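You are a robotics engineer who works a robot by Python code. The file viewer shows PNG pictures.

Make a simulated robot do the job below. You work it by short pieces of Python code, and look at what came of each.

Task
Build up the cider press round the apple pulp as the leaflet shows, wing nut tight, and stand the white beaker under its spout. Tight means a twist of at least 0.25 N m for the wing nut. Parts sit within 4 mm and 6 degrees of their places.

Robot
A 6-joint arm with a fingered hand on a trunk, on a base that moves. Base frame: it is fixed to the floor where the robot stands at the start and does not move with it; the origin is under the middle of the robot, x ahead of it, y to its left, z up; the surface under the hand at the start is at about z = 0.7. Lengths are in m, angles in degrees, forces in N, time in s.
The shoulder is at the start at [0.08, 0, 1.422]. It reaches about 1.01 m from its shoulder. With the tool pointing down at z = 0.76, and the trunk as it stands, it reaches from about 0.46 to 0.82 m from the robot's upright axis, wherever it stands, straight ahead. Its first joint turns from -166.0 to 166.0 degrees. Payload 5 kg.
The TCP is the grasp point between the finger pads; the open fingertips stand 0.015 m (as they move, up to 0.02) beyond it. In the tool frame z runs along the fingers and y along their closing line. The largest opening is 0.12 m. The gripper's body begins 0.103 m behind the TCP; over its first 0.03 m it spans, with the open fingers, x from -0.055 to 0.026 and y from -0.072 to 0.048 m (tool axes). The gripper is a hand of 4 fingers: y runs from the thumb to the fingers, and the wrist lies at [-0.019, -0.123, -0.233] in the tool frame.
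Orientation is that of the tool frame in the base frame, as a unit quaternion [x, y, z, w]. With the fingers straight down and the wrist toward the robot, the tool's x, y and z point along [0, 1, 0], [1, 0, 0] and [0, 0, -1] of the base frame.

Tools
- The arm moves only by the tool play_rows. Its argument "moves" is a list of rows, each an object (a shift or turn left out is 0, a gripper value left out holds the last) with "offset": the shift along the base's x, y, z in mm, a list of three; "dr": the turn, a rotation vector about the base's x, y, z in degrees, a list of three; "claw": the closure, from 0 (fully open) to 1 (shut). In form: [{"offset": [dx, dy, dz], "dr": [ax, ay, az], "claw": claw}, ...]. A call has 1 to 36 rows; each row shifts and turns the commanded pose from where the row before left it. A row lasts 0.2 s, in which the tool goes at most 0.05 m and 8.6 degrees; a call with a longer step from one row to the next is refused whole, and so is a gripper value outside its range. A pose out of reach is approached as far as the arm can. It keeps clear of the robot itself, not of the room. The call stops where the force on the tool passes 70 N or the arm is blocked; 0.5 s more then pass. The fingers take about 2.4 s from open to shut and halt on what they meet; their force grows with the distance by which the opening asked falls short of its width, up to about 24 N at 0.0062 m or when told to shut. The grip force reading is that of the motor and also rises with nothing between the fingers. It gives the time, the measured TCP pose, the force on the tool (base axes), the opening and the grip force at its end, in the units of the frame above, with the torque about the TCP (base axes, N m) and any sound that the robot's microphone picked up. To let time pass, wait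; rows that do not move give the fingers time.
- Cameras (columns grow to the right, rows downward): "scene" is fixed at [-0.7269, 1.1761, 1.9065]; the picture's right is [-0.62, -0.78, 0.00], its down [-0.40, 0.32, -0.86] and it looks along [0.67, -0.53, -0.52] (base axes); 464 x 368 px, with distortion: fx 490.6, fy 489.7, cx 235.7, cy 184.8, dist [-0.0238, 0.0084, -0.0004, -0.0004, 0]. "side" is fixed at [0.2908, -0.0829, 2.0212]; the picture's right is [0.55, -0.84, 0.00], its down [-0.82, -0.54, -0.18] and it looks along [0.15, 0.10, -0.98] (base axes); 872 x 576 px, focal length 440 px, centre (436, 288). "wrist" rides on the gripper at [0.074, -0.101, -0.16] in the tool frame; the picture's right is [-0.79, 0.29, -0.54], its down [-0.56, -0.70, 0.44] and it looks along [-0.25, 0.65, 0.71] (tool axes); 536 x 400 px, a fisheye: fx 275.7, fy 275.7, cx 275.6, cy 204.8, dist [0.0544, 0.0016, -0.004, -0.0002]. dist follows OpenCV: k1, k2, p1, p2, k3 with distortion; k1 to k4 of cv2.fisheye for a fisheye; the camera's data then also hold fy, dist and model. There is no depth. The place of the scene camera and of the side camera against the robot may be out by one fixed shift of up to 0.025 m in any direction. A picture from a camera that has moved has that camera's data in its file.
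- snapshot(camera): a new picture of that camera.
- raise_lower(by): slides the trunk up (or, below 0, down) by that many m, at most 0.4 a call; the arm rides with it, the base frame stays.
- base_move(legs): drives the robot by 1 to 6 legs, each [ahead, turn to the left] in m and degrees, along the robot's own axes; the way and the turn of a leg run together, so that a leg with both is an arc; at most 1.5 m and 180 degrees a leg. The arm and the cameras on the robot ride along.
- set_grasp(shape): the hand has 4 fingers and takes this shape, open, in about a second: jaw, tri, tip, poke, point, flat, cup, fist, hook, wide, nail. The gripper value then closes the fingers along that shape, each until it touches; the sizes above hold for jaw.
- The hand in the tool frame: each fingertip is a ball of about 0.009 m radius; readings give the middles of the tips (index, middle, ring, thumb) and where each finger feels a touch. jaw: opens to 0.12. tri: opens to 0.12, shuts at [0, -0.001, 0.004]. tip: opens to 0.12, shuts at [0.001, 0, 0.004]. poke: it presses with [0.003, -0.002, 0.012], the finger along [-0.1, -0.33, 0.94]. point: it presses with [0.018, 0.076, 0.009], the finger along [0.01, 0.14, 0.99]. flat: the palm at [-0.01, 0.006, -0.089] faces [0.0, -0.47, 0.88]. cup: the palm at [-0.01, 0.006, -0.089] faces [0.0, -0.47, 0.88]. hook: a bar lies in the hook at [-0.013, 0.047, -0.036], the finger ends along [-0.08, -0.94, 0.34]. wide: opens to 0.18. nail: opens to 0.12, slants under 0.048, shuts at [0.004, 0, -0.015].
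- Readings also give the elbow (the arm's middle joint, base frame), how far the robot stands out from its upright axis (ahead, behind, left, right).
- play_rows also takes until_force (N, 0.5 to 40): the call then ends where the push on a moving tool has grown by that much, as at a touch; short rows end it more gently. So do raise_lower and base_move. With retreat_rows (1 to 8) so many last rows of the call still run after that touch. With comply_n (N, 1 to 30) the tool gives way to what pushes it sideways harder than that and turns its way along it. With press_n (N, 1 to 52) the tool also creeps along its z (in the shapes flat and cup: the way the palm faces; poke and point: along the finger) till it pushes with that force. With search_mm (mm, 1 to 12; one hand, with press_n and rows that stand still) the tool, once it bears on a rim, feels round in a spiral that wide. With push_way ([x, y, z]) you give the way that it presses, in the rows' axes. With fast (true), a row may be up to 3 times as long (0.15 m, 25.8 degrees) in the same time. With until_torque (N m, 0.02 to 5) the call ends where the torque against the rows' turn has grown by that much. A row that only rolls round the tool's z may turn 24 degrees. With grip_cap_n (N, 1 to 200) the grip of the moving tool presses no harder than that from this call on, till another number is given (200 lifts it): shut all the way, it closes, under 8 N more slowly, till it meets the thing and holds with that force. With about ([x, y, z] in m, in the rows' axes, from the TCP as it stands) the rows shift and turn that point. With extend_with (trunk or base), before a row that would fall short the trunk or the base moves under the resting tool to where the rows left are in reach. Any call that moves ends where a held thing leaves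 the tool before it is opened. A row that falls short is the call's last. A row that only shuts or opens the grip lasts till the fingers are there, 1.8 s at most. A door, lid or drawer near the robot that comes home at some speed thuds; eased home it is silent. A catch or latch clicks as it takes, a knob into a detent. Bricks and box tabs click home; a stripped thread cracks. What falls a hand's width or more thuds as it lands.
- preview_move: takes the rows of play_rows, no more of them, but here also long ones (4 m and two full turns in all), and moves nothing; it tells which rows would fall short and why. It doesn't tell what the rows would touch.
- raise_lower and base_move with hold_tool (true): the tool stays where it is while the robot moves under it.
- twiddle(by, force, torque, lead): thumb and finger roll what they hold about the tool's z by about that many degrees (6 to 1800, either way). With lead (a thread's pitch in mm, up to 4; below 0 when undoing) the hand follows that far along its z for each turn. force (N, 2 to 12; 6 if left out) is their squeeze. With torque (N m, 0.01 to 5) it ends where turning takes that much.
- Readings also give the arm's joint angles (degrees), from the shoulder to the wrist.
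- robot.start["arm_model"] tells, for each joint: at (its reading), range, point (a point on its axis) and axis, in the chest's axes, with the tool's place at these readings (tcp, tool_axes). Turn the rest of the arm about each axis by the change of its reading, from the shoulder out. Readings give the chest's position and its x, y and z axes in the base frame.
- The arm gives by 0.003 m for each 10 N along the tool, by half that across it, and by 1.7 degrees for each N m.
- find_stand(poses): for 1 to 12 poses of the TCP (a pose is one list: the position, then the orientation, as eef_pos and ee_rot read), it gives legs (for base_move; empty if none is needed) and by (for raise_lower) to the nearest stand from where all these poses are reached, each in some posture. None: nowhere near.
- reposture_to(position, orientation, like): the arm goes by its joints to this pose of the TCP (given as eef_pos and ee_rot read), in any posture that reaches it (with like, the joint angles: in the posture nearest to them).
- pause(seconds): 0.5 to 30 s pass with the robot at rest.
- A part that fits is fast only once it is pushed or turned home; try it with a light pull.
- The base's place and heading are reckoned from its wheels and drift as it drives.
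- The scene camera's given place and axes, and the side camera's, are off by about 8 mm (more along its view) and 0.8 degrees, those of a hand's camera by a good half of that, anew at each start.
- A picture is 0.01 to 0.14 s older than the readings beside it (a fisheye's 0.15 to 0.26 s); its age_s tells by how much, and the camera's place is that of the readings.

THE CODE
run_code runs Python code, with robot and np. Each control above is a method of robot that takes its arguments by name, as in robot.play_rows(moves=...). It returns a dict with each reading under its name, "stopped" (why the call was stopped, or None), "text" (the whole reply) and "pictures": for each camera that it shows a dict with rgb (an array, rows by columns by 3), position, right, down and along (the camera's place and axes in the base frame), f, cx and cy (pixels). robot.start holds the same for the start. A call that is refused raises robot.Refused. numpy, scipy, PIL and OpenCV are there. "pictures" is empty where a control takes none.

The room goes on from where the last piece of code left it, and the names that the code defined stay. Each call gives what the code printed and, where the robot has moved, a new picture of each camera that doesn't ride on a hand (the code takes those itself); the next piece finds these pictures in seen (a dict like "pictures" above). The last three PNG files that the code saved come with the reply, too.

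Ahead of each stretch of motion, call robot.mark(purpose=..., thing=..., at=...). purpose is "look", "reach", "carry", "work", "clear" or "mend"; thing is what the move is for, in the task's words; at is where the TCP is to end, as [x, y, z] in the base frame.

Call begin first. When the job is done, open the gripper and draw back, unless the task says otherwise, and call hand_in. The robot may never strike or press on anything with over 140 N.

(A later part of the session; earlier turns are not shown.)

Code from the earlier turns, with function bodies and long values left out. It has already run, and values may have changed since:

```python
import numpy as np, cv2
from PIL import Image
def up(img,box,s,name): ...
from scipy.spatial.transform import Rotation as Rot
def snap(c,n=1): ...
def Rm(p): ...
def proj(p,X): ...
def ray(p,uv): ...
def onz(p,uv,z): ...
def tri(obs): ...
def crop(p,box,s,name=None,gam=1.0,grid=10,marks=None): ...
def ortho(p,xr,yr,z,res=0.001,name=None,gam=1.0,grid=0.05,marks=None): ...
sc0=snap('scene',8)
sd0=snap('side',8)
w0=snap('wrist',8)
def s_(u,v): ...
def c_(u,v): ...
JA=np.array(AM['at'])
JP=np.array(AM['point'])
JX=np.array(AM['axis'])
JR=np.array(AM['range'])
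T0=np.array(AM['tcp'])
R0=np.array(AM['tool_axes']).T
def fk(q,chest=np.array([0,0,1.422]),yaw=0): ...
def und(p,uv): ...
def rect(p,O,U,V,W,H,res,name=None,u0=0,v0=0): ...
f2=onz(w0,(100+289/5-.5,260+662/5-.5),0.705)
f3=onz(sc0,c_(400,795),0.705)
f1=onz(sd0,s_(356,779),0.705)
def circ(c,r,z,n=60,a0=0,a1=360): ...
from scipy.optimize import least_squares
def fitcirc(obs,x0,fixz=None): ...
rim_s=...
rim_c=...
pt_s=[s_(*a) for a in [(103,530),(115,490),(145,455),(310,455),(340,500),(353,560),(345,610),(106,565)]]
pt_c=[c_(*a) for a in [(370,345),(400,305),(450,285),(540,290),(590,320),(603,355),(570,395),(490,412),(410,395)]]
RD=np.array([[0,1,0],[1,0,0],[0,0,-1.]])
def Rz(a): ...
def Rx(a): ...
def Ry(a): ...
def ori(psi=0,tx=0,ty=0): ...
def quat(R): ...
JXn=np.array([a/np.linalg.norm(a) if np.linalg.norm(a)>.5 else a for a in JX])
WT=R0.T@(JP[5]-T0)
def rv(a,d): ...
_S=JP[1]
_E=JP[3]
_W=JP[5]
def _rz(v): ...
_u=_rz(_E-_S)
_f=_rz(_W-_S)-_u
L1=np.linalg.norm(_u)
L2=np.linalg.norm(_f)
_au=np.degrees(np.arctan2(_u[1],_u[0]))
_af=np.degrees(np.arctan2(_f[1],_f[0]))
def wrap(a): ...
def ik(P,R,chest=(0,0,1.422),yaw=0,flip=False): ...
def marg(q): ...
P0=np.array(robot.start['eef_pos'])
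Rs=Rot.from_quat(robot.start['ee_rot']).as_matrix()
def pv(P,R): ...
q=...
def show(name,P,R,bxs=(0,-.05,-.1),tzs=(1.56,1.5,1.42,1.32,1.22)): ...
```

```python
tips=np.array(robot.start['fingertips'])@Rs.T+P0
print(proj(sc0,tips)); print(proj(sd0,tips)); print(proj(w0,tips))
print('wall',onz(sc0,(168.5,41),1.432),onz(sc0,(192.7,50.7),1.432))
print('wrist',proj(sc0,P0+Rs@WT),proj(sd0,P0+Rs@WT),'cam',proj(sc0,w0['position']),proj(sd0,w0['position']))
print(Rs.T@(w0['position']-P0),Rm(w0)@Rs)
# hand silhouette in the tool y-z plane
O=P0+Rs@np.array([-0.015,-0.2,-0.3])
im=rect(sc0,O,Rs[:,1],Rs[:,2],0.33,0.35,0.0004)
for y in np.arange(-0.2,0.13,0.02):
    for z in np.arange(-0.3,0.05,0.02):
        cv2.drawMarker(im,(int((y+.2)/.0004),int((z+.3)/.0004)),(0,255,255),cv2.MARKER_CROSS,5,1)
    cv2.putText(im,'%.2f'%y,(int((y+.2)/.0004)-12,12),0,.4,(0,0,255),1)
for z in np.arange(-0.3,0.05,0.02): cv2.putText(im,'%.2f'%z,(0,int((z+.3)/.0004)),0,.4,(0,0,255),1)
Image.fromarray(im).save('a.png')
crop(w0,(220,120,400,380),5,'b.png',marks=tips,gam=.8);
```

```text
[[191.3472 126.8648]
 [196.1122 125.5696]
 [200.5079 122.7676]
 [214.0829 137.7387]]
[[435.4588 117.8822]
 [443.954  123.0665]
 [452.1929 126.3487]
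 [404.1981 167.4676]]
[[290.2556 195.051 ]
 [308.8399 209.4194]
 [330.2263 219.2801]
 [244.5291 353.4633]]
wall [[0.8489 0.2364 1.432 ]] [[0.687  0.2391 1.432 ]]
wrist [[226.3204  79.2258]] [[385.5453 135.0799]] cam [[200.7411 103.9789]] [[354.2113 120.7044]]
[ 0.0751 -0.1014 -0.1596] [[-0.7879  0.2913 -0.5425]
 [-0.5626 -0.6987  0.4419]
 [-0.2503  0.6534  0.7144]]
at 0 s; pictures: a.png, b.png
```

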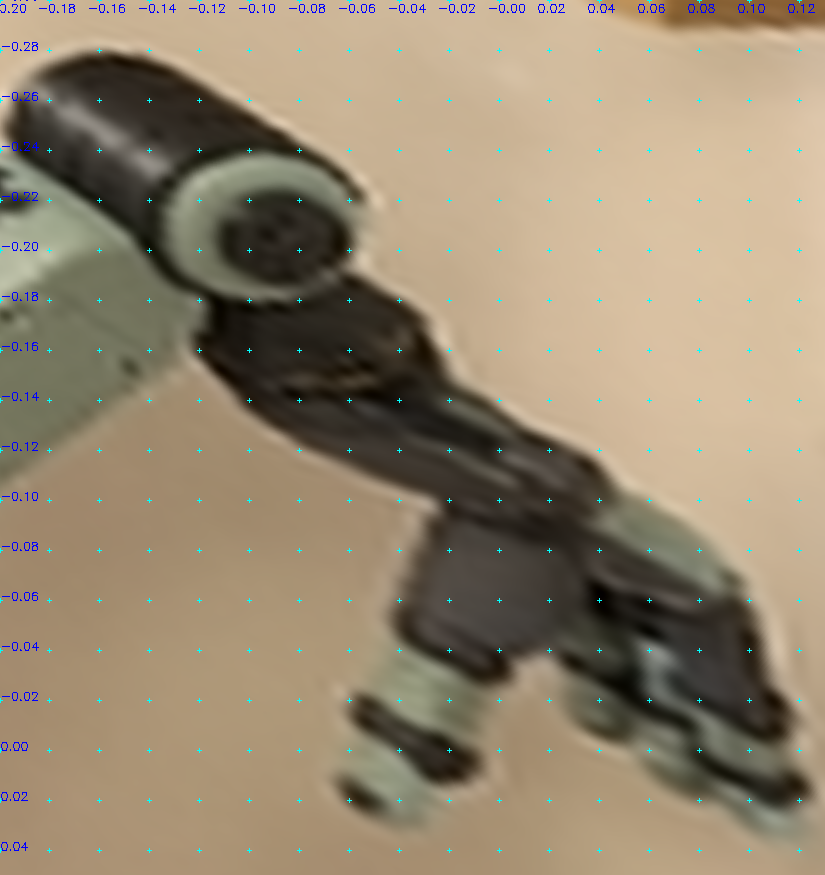

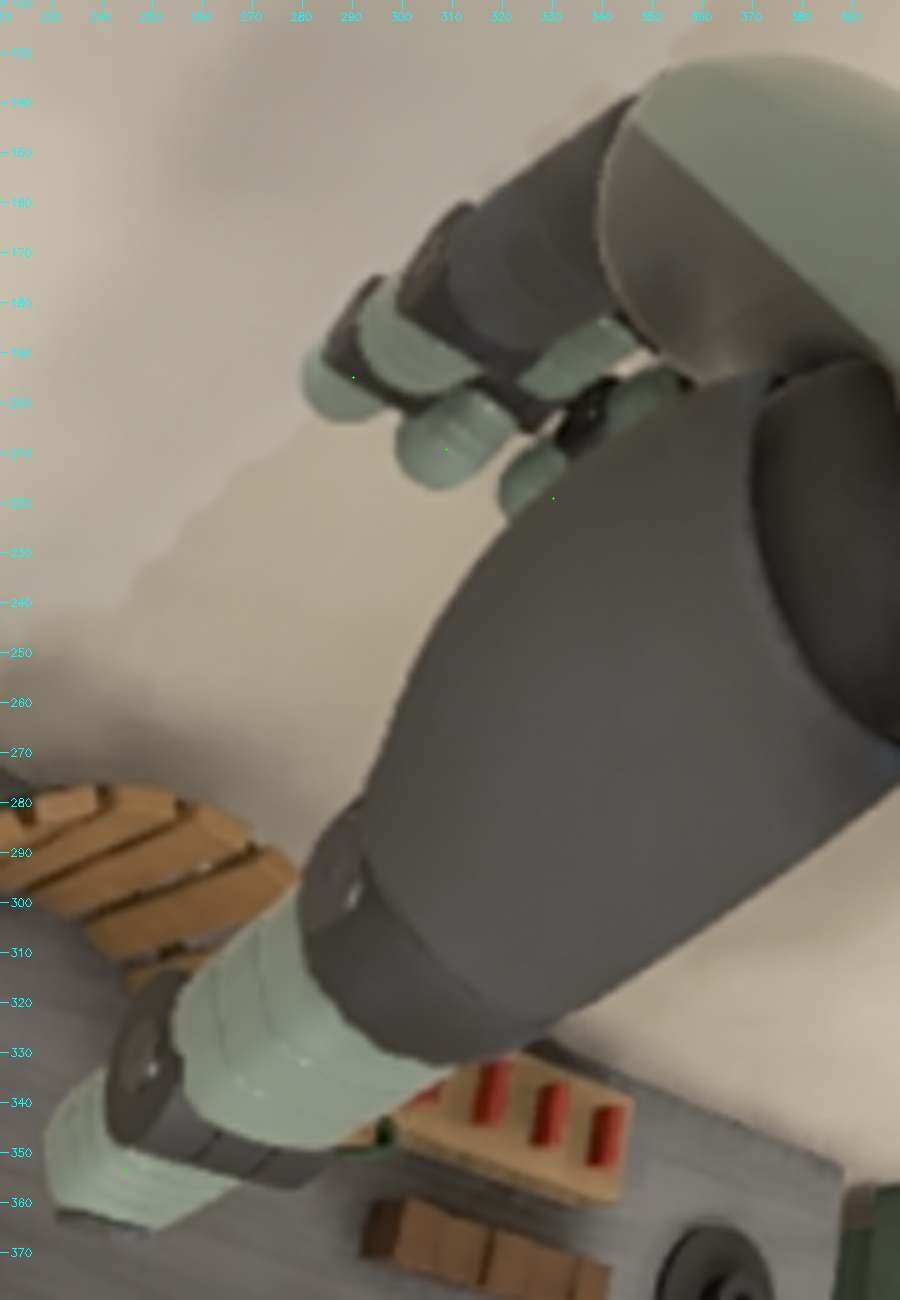

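```python
from scipy.spatial.transform import Slerp
ST=dict(robot.start)
def upd(r):
    global ST
    ST=dict(ST); ST.update({k:v for k,v in r.items() if k!='pictures'}); return r
def cur(): return np.array(ST['eef_pos']),Rot.from_quat(ST['ee_rot']).as_matrix()
def chest(): return np.array(ST['chest position'])
def brief(r):
    P,R=cur()
    print('t',r.get('t'),'stop:',r.get('stopped'),'P',P,'zax',R[:,2],'yax',R[:,1],'F',r.get('ft_force'),'T',r.get('wrist_torque'),'w',r.get('grip_width'),'g',r.get('grasp_force'),'chest',chest()[2])
    known=('t:','eef_pos','ee_rot','ft_force','wrist_torque','grip_width','grasp_force','shape','elbow','trunk','robot x','stands out','chest','fingertips:')
    for l in r['text'].split('\n'):
        if l.strip() and not l.startswith(known): print('   ',l)
def plan(wps,v=0.042,w=8.0,start=None,smooth=True):
    P,R=start if start is not None else cur(); Ps=[P];Rs_=[R];ts=[0]
    for wp in wps:
        P2=np.array(wp[0],float);R2=wp[1] if len(wp)>1 and wp[1] is not None else R; vv=wp[2] if len(wp)>2 else v
        ang=np.degrees(Rot.from_matrix(R2@R.T).magnitude())
        ts.append(ts[-1]+max(np.linalg.norm(P2-P)/vv,ang/w,1e-3));Ps.append(P2);Rs_.append(R2);P,R=P2,R2
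    n=max(1,int(np.ceil(ts[-1]-1e-6))); tt=np.linspace(0,ts[-1],n+1); Ps=np.array(Ps)
    PP=np.stack([np.interp(tt,ts,Ps[:,i]) for i in range(3)],1); RR=Slerp(ts,Rot.from_matrix(np.array(Rs_)))(tt)
    if smooth and n>=2:
        idx=[0,0]+list(range(n+1))+[n,n]; out=[]
        for k in range(1,len(idx)-1):
            ii=[idx[k-1],idx[k],idx[k+1]]; wt=np.array([.25,.5,.25])
            out.append((wt@PP[ii],RR[ii].mean(wt).as_matrix()))
        return out
    return [(PP[i],RR[i].as_matrix()) for i in range(n+1)]
def rows(path,claw=None):
    out=[]
    for k,((P,R),(P2,R2)) in enumerate(zip(path[:-1],path[1:])):
        d={'offset':[float(a) for a in (P2-P)*1000],'dr':[float(a) for a in np.degrees(Rot.from_matrix(R2@R.T).as_rotvec())]}
        if claw is not None: d['claw']=float(claw(k/(max(1,len(path)-2))) if callable(claw) else claw)
        out.append(d)
    return out
PC=np.array([0.399,0.163])
def sd_cyl(X,c,r,z0,z1):
    a=np.hypot(X[:,0]-c[0],X[:,1]-c[1])-r; b=np.maximum(z0-X[:,2],X[:,2]-z1)
    return np.minimum(np.maximum(a,b),0)+np.hypot(np.maximum(a,0),np.maximum(b,0))
def sd_box(X,lo,hi):
    d=np.maximum(np.array(lo)-X,X-np.array(hi)); return np.minimum(d.max(1),0)+np.linalg.norm(np.maximum(d,0),axis=1)
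OBS={'spindle':lambda X:sd_cyl(X,PC,.009,.9,1.095),'pulp':lambda X:sd_cyl(X,PC,.075,.8,.947),'tray':lambda X:sd_cyl(X,PC,.14,.8,.845),
 'wall':lambda X:0.85-X[:,0],'shelf':lambda X:np.minimum(sd_box(X,(.64,-.8,1.53),(.9,.35,1.9)),sd_box(X,(.68,.23,1.42),(.9,.27,1.6))),
 'leaflet':lambda X:np.minimum(sd_box(X,(.59,.30,.7),(.85,.8,.84)),np.maximum(sd_box(X,(.6,.33,.8),(.85,.78,1.11)),-(X[:,0]-.62)*.866+(X[:,2]-.83)*.5)),
 'table':lambda X:X[:,2]-0.70,'A':lambda X:sd_box(X,(.67,-.01,.7),(.80,.23,.865)),'B':lambda X:sd_box(X,(.335,-.31,.7),(.45,-.065,.865)),
 'beaker':lambda X:sd_cyl(X,(.565,-.232),.032,.7,.79)}
def seg(a,b,r,n,name): return [(np.array(a)+(np.array(b)-np.array(a))*t,r,name) for t in np.linspace(0,1,n)]
HAND=seg(WT,WT+0.07*np.array([0,.602,.799]),.04,3,'flange')+seg((.074,-.101,-.16),(.01,-.085,-.175),.022,3,'cam')
for x in(-.036,-.014,.008): HAND+=seg((x,-.04,-.135),(x,.028,-.1),.021,4,'palm')
def body(P,R,ch,yaw=0):
    q=ik(P,R,ch,yaw)
    if q is None: return None,None
    pts=fk(q,ch,yaw)[2]
    S=seg(pts[1],pts[3],.055,9,'upper')+seg(pts[3],pts[4],.052,3,'fore')+seg(pts[4],pts[5],.048,7,'fore')+[(pts[5],.06,'wrist')]+[(P+R@p,r,n) for p,r,n in HAND]
    return q,S
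def check(path,ch=None,verbose=False,skip=(),yaw=0):
    ch=chest() if ch is None else np.array(ch); best={};mm=(999,);emin=(9,)
    for k,(P,R) in enumerate(path):
        q,S=body(P,R,ch,yaw)
        if q is None: print('row',k,'unreachable',P); continue
        if verbose: print(k,P,np.round(q,0),'m%.0f'%marg(q))
        if marg(q)<mm[0]: mm=(round(marg(q),1),k,np.round(q))
        e=fk(q,np.zeros(3))[2][3]
        if e[0]<emin[0]: emin=(round(e[0],3),round(e[1],3),k)
        X=np.array([s[0] for s in S]);r=np.array([s[1] for s in S])
        for n,f in OBS.items():
            if n in skip: continue
            d=f(X)-r;i=d.argmin()
            if d[i]<best.get(n,(9,))[0]: best[n]=(round(float(d[i]),3),S[i][2],k)
    print('rows',len(path)-1,'joint margin',mm,'elbow',emin,{n:b for n,b in best.items() if b[0]<.05})
def play(rws,**kw):
    for i in range(0,len(rws),36):
        r=upd(robot.play_rows(moves=rws[i:i+36],**kw))
        if r['stopped']: break
    brief(r); return r
def go(wps,claw=None,v=0.042,w=8.0,smooth=True,**kw):
    return play(rows(plan(wps,v,w,smooth=smooth),claw),**kw)
def mark(p,t,at): robot.mark(purpose=p,thing=t,at=[round(float(a),4) for a in at])
WP={}
def wsnap(name,n=3):
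    p=snap('wrist',n); p['P'],p['R']=cur(); p['tips']=np.array(ST['fingertips']); WP[name]=p; return p
w0['P'],w0['R'],w0['tips']=P0,Rs,np.array(robot.start['fingertips']);WP['w0']=w0
TOP=np.array([0,0,1.561])
check([cur()]);check([cur()],TOP)
p1=plan([((.56,-.03,1.04),ori(-65))]);check(p1,TOP)
p2=plan([((.48,-.13,.96),ori(-120)),((.46,-.17,.905),ori(-155))],start=p1[-1]);check(p2,TOP,True)
p3=plan([((.445,-.18,.87),ori(-172),.02),((.437,-.18,.845),ori(-180),.01)],start=p2[-1]);check(p3,TOP,True)
```

```text
rows 0 joint margin (np.float64(9.7), 0, array([ -22.,   36.,    0.,  105.,  -13., -105.,   14.])) elbow (np.float64(0.331), np.float64(0.1), 0) {'spindle': (0.012, 'fore', 0)}
rows 0 joint margin (np.float64(28.2), 0, array([-22.,  25.,   0.,  97., -13., -87.,  19.])) elbow (np.float64(0.272), np.float64(0.077), 0) {}
rows 11 joint margin (np.float64(13.4), 11, array([ -10.,    8.,    0.,  108.,  -36., -102.,   63.])) elbow (np.float64(0.172), np.float64(0.016), 11) {}
0 [ 0.56 -0.03  1.04] [ -10.    8.    0.  108.  -36. -102.   63.] m13
1 [ 0.5573 -0.0334  1.0373] [ -10.    8.    0.  107.  -37. -102.   65.] m13
2 [ 0.5491 -0.0436  1.0291] [  -9.    8.    0.  106.  -38. -104.   69.] m11
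3 [ 0.5382 -0.0573  1.0182] [  -8.    8.    0.  104.  -39. -106.   75.] m9
4 [ 0.5273 -0.0709  1.0073] [  -7.    8.    0.  102.  -39. -108.   81.] m7
5 [ 0.5164 -0.0845  0.9964] [  -5.    8.    0.  100.  -39. -110.   87.] m5
6 [ 0.5055 -0.0982  0.9855] [  -3.    8.    0.   98.  -39. -112.   93.] m3
7 [ 0.4945 -0.1118  0.9745] [  -1.    9.    0.   95.  -38. -114.   99.] m1
8 [ 0.4847 -0.1246  0.9635] [   1.    9.    0.   92.  -36. -115.  105.] m-0
9 [ 0.4777 -0.1353  0.9521] [   3.   10.    0.   89.  -35. -116.  111.] m-1
10 [ 0.4729 -0.1443  0.9404] [   5.   12.    0.   85.  -33. -117.  117.] m-2
11 [ 0.4686 -0.1529  0.9286] [   7.   13.    0.   81.  -30. -118.  124.] m-3
12 [ 0.4643 -0.1614  0.9168] [   9.   15.    0.   77.  -27. -118.  131.] m-3
13 [ 0.4611 -0.1679  0.9079] [  11.   16.    0.   73.  -25. -118.  136.] m-3
14 [ 0.46  -0.17   0.905] [  12.   17.    0.   72.  -24. -118.  137.] m-3
rows 14 joint margin (np.float64(-3.2), 12, array([   9.,   15.,    0.,   77.,  -27., -118.,  131.])) elbow (np.float64(0.171), np.float64(0.013), 3) {}
0 [ 0.46  -0.17   0.905] [  12.   17.    0.   72.  -24. -118.  137.] m-3
1 [ 0.4583 -0.1711  0.9011] [  12.   17.    0.   71.  -23. -118.  139.] m-3
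2 [ 0.4533 -0.1745  0.8894] [  14.   18.    0.   68.  -20. -117.  145.] m-2
3 [ 0.4473 -0.1781  0.875 ] [  16.   19.    0.   63.  -17. -116.  151.] m-1
4 [ 0.443  -0.1797  0.8635] [  17.   20.    0.   60.  -15. -114.  155.] m1
5 [ 0.4399 -0.18    0.854 ] [  18.   21.    0.   57.  -13. -113.  158.] m2
6 [ 0.4377 -0.18    0.8473] [  18.   21.    0.   55.  -12. -112.  160.] m3
7 [ 0.437 -0.18   0.845] [  18.   22.    0.   55.  -12. -111.  161.] m4
rows 7 joint margin (np.float64(-2.9), 0, array([  12.,   17.,    0.,   72.,  -24., -118.,  137.])) elbow (np.float64(0.231), np.float64(-0.031), 0) {}
at 0 s; pictures: none, as the robot has not moved
```

```python
mark('reach','basket half',(.437,-.18,.845))
r=upd(robot.raise_lower(by=0.138,hold_tool=True));brief(r)
r=upd(robot.set_grasp(shape='tri'));brief(r);print(r['fingertips'])
p1=plan([((.62,-.02,1.03),ori(-55))]);check(p1)
r=play(rows(p1,lambda s:0.35*s));print(r['text'])
w1=wsnap('w1');sd1=snap('side',4);sc1=snap('scene',4)
crop(w1,(0,0,536,400),2.4,'a.png',gam=.8,grid=20)
crop(sd1,(320,215,445,350),9,'b.png',gam=.6);
```

```text
t 2.7 stop: None P [0.6826 0.2108 1.1206] zax [ 0.  0. -1.] yax [ 1.     -0.0028  0.    ] F [-0.3, 0.6, 0.6] T [-0.03, 0.0, 0.0] w 0.1196 g 0.1 chest 1.5581
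    joint angles: [-21.8, 25.1, 0.0, 96.7, -12.9, -87.0, 18.4]
t 3.6 stop: None P [0.6826 0.2109 1.1204] zax [ 0.  0. -1.] yax [ 1.     -0.0028  0.    ] F [-0.2, 0.7, -0.4] T [0.01, -0.01, 0.02] w 0.1185 g 0.1 chest 1.5581
    joint angles: [-21.8, 25.1, 0.0, 96.7, -12.9, -86.9, 18.5]
[[0.0105, 0.0683, 0.0041], [-0.0111, 0.0692, 0.0047], [-0.0332, -0.0089, -0.0598], [0.0001, -0.07, 0.0015]]
rows 9 joint margin (np.float64(21.8), 9, array([ -9.,  13.,   0.,  99., -33., -93.,  56.])) elbow (np.float64(0.208), np.float64(0.02), 9) {}
t 5.9 stop: None P [ 0.6202 -0.0185  1.0312] zax [ 0.0032  0.0031 -1.    ] yax [ 0.5723 -0.82   -0.0007] F [0.6, 0.7, 0.1] T [0.0, 0.02, -0.03] w 0.0701 g 0.1 chest 1.5581
    joint angles: [-8.9, 13.1, 0.0, 99.1, -32.7, -93.1, 56.6]
    joints allow a turn about the tool's z of: [40.0, -160.0]
t: 5.9
eef_pos: [0.6202, -0.0185, 1.0312]
ee_rot: [0.954, 0.3, 0.002, -0.001]
ft_force: [0.6, 0.7, 0.1]
wrist_torque: [0.0, 0.02, -0.03]
grip_width: 0.0701
grasp_force: 0.1
shape: tri
fingertips: [[0.0109, 0.0443, 0.005], [-0.0111, 0.0437, 0.004], [-0.0329, -0.0088, -0.0683], [-0.0007, -0.0419, 0.0037]]
joint angles: [-8.9, 13.1, 0.0, 99.1, -32.7, -93.1, 56.6]
elbow: [0.2096, 0.0168, 1.1696]
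joints allow a turn about the tool's z of: [40.0, -160.0]
trunk travel left (down, up): [-0.839, 0.001]
robot x, y, heading: [0.0009, 0.0008, -0.1]
stands out: [0.68, 0.296, 0.338, 0.338]
chest position: [0.0004, -0.0009, 1.5581]
chest axes: [[1.0, 0.0, 0.0001], [0.0, 1.0, -0.0001], [-0.0001, 0.0001, 1.0]]
at 6 s; pictures: scene, side, a.png, b.png
```

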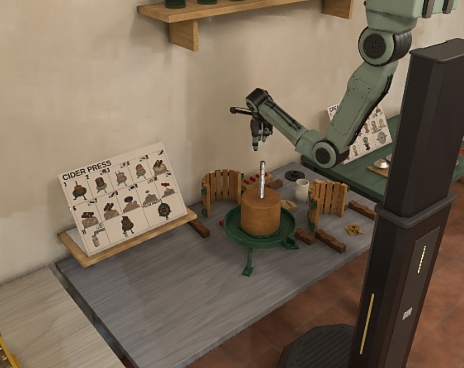

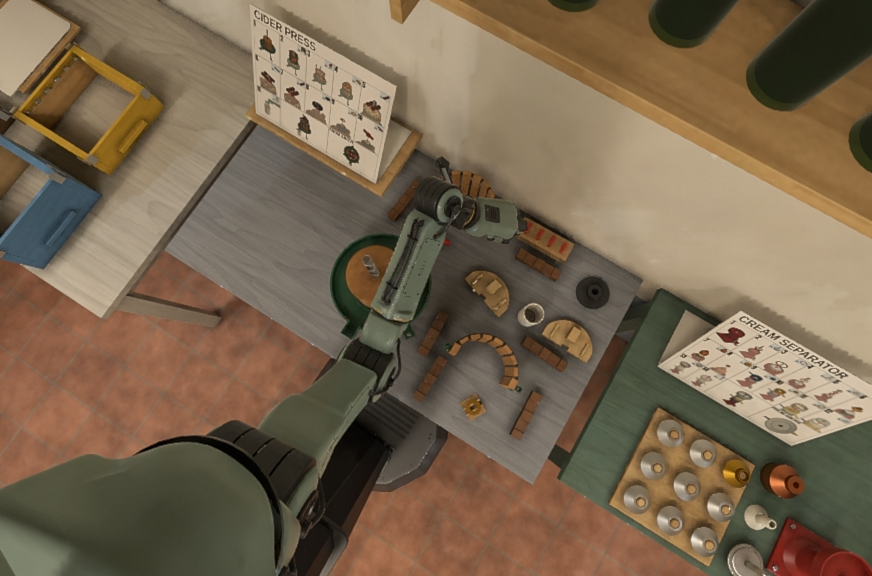

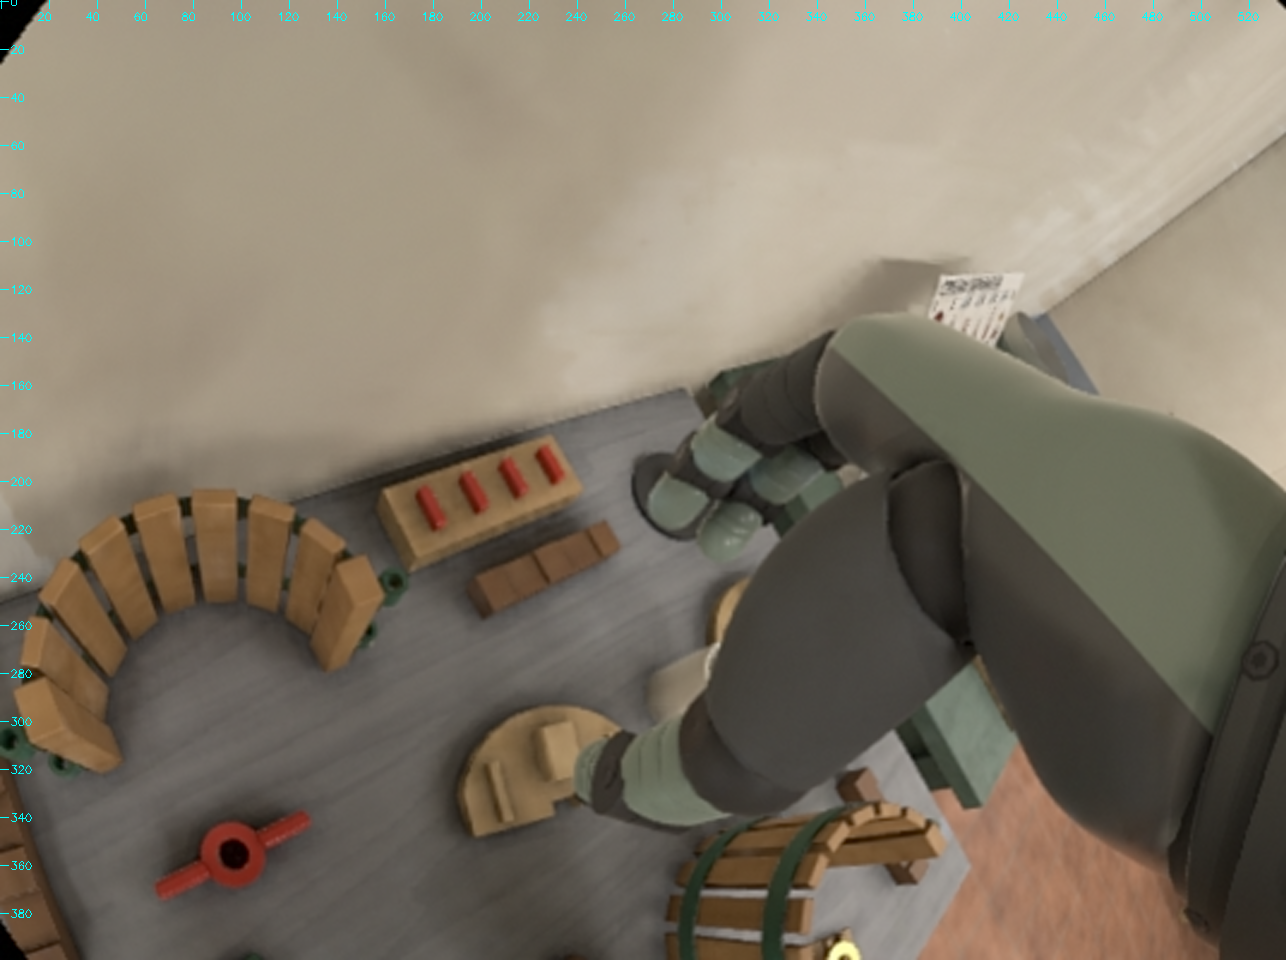

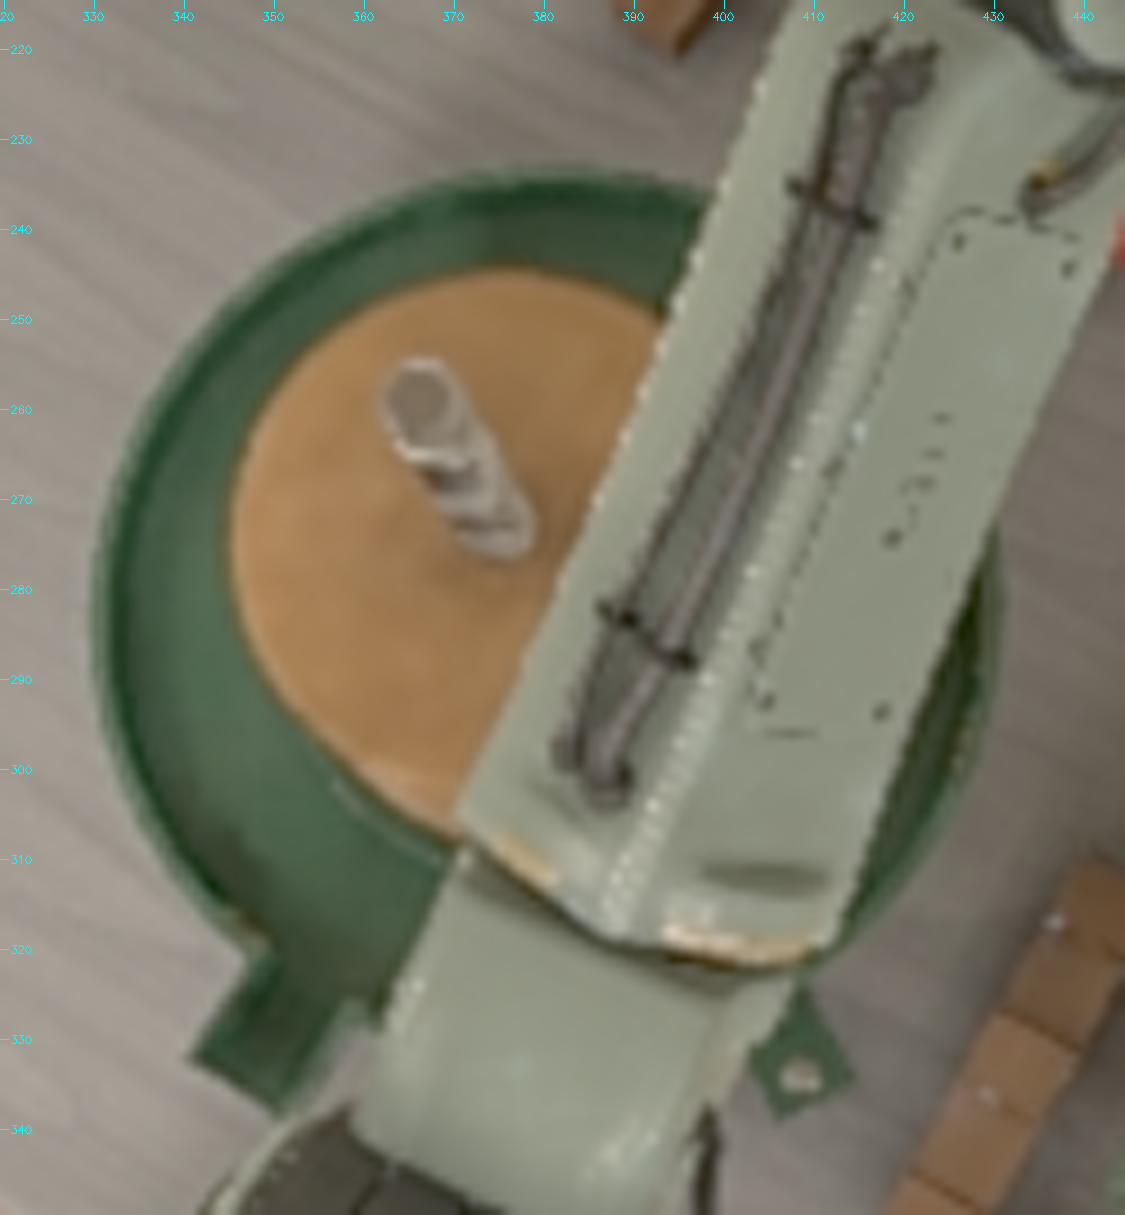

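```python
p2=plan([((.545,-.14,.955),ori(-125))]);check(p2)
r=play(rows(p2,0.35));print(r['fingertips'])
w2=wsnap('w2');sd2=snap('side',4);sc2=snap('scene',4)
crop(w2,(0,0,536,400),2.4,'a.png',gam=.8,grid=20)
crop(sd2,(320,215,445,350),9,'b.png',gam=.6);
```

```text
rows 11 joint margin (np.float64(1.3), 11, array([   3.,   20.,    0.,   76.,  -34., -114.,  113.])) elbow (np.float64(0.208), np.float64(0.02), 0) {}
t 8.7 stop: None P [ 0.5417 -0.1413  0.9552] zax [-0.0013  0.0025 -1.    ] yax [-0.5692 -0.8222 -0.0013] F [0.0, -0.3, 0.4] T [0.0, -0.02, -0.01] w 0.0768 g 0.0 chest 1.5581
    joint angles: [3.3, 20.0, 0.0, 76.0, -33.9, -113.5, 112.3]
    joints allow a turn about the tool's z of: [0.0, -230.0]
[[0.0108, 0.0468, 0.005], [-0.0115, 0.0479, 0.0053], [-0.0331, -0.008, -0.0639], [-0.0001, -0.0487, 0.0036]]
at 9 s; pictures: scene, side, a.png, b.png
```

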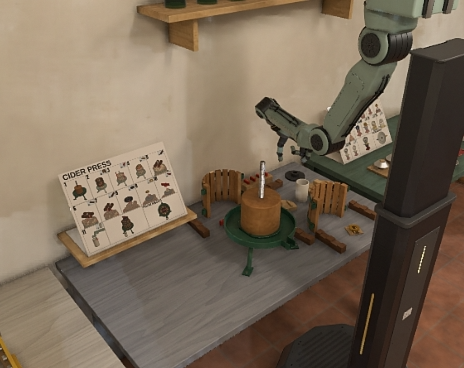

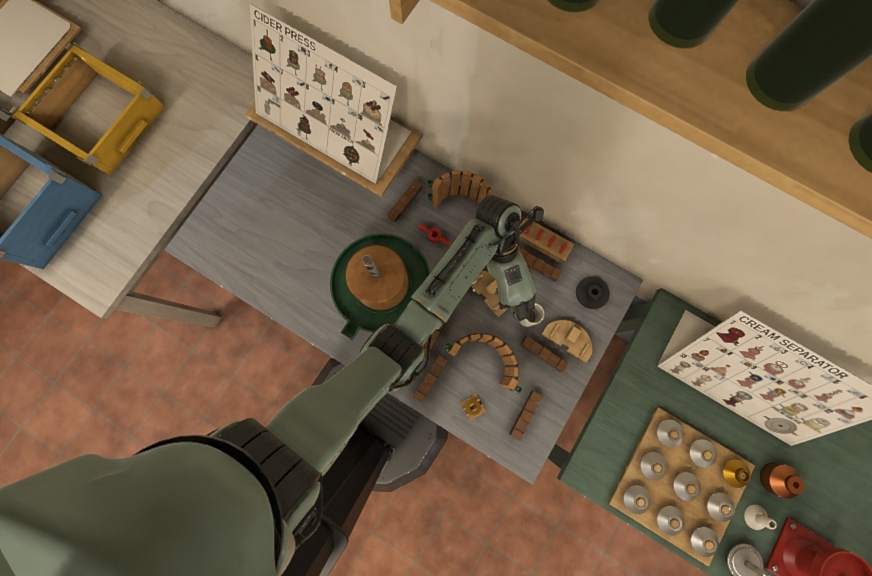

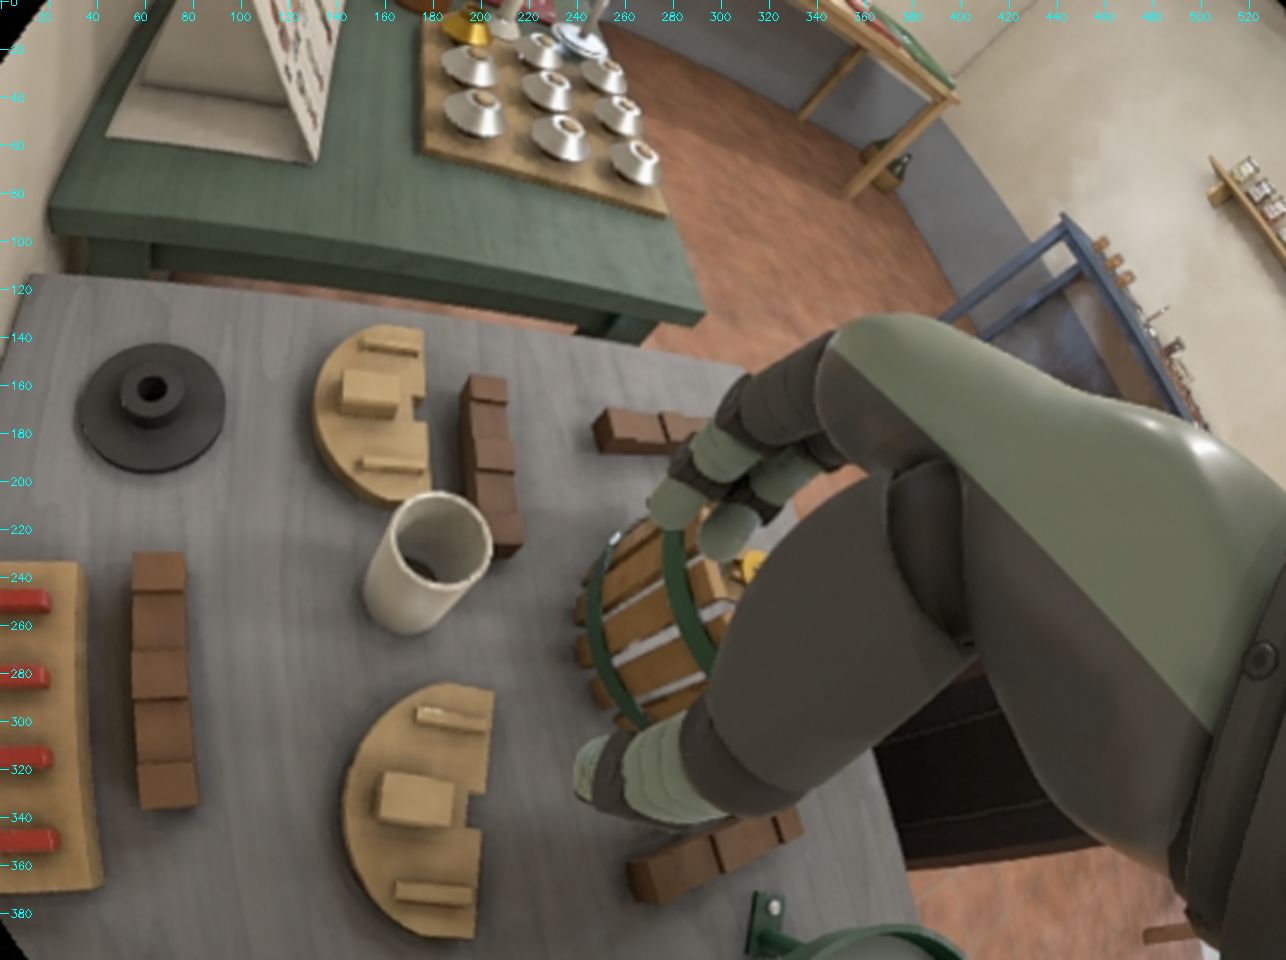

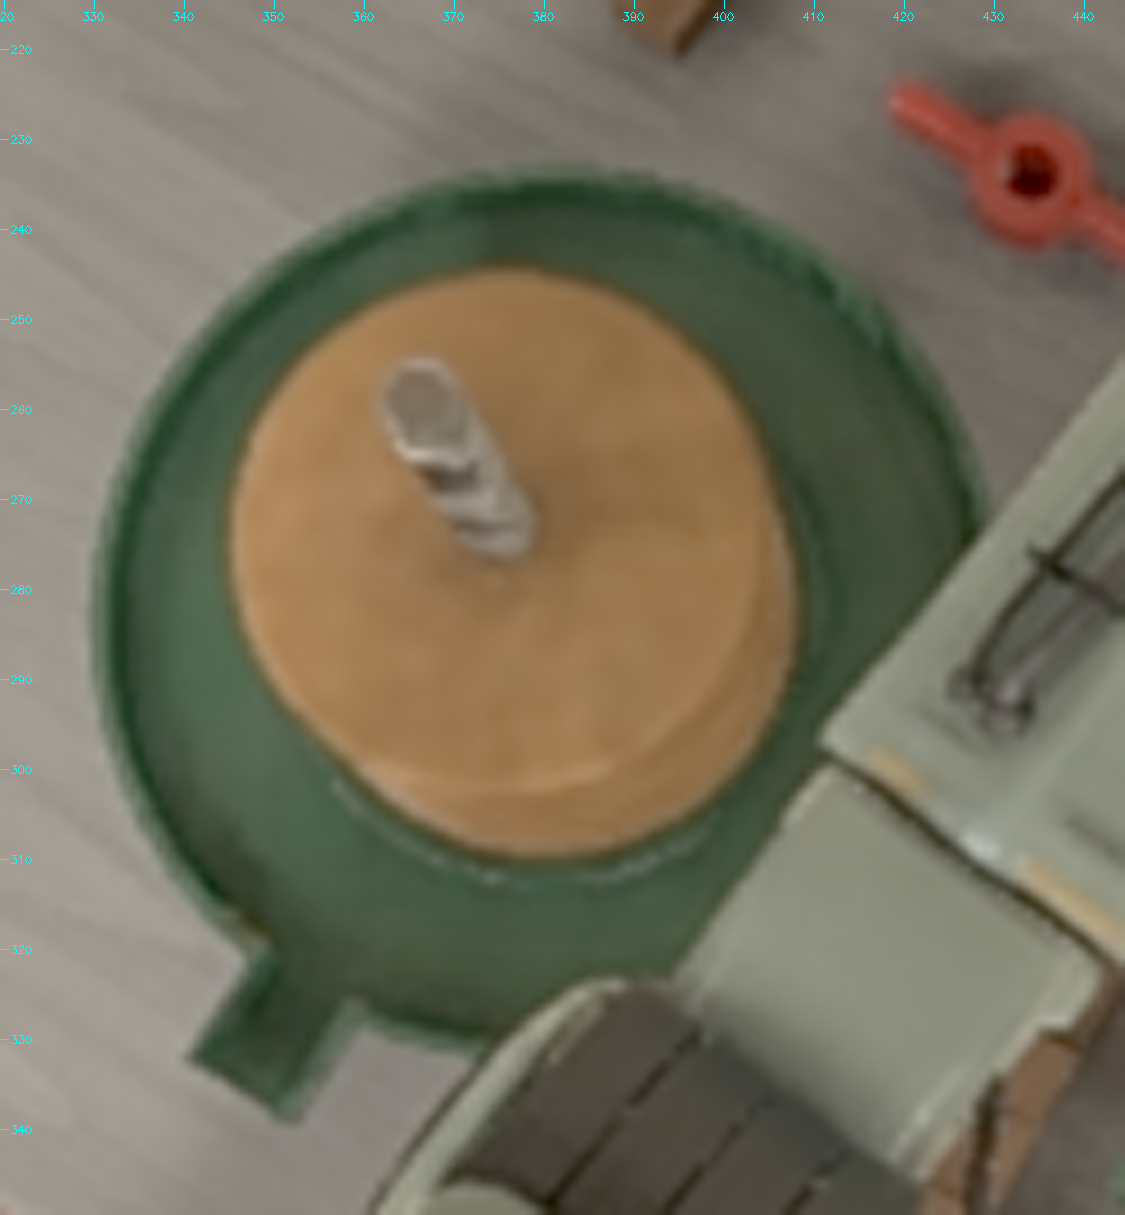

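```python
crop(w1,(0,150,300,390),5,'a.png',gam=.75)
crop(w2,(0,100,340,400),4,'b.png',gam=.75)
crop(sd0,(415,160,645,375),6,'c.png',gam=.75);
```

```text
at 9 s; pictures: a.png, b.png, c.png
```

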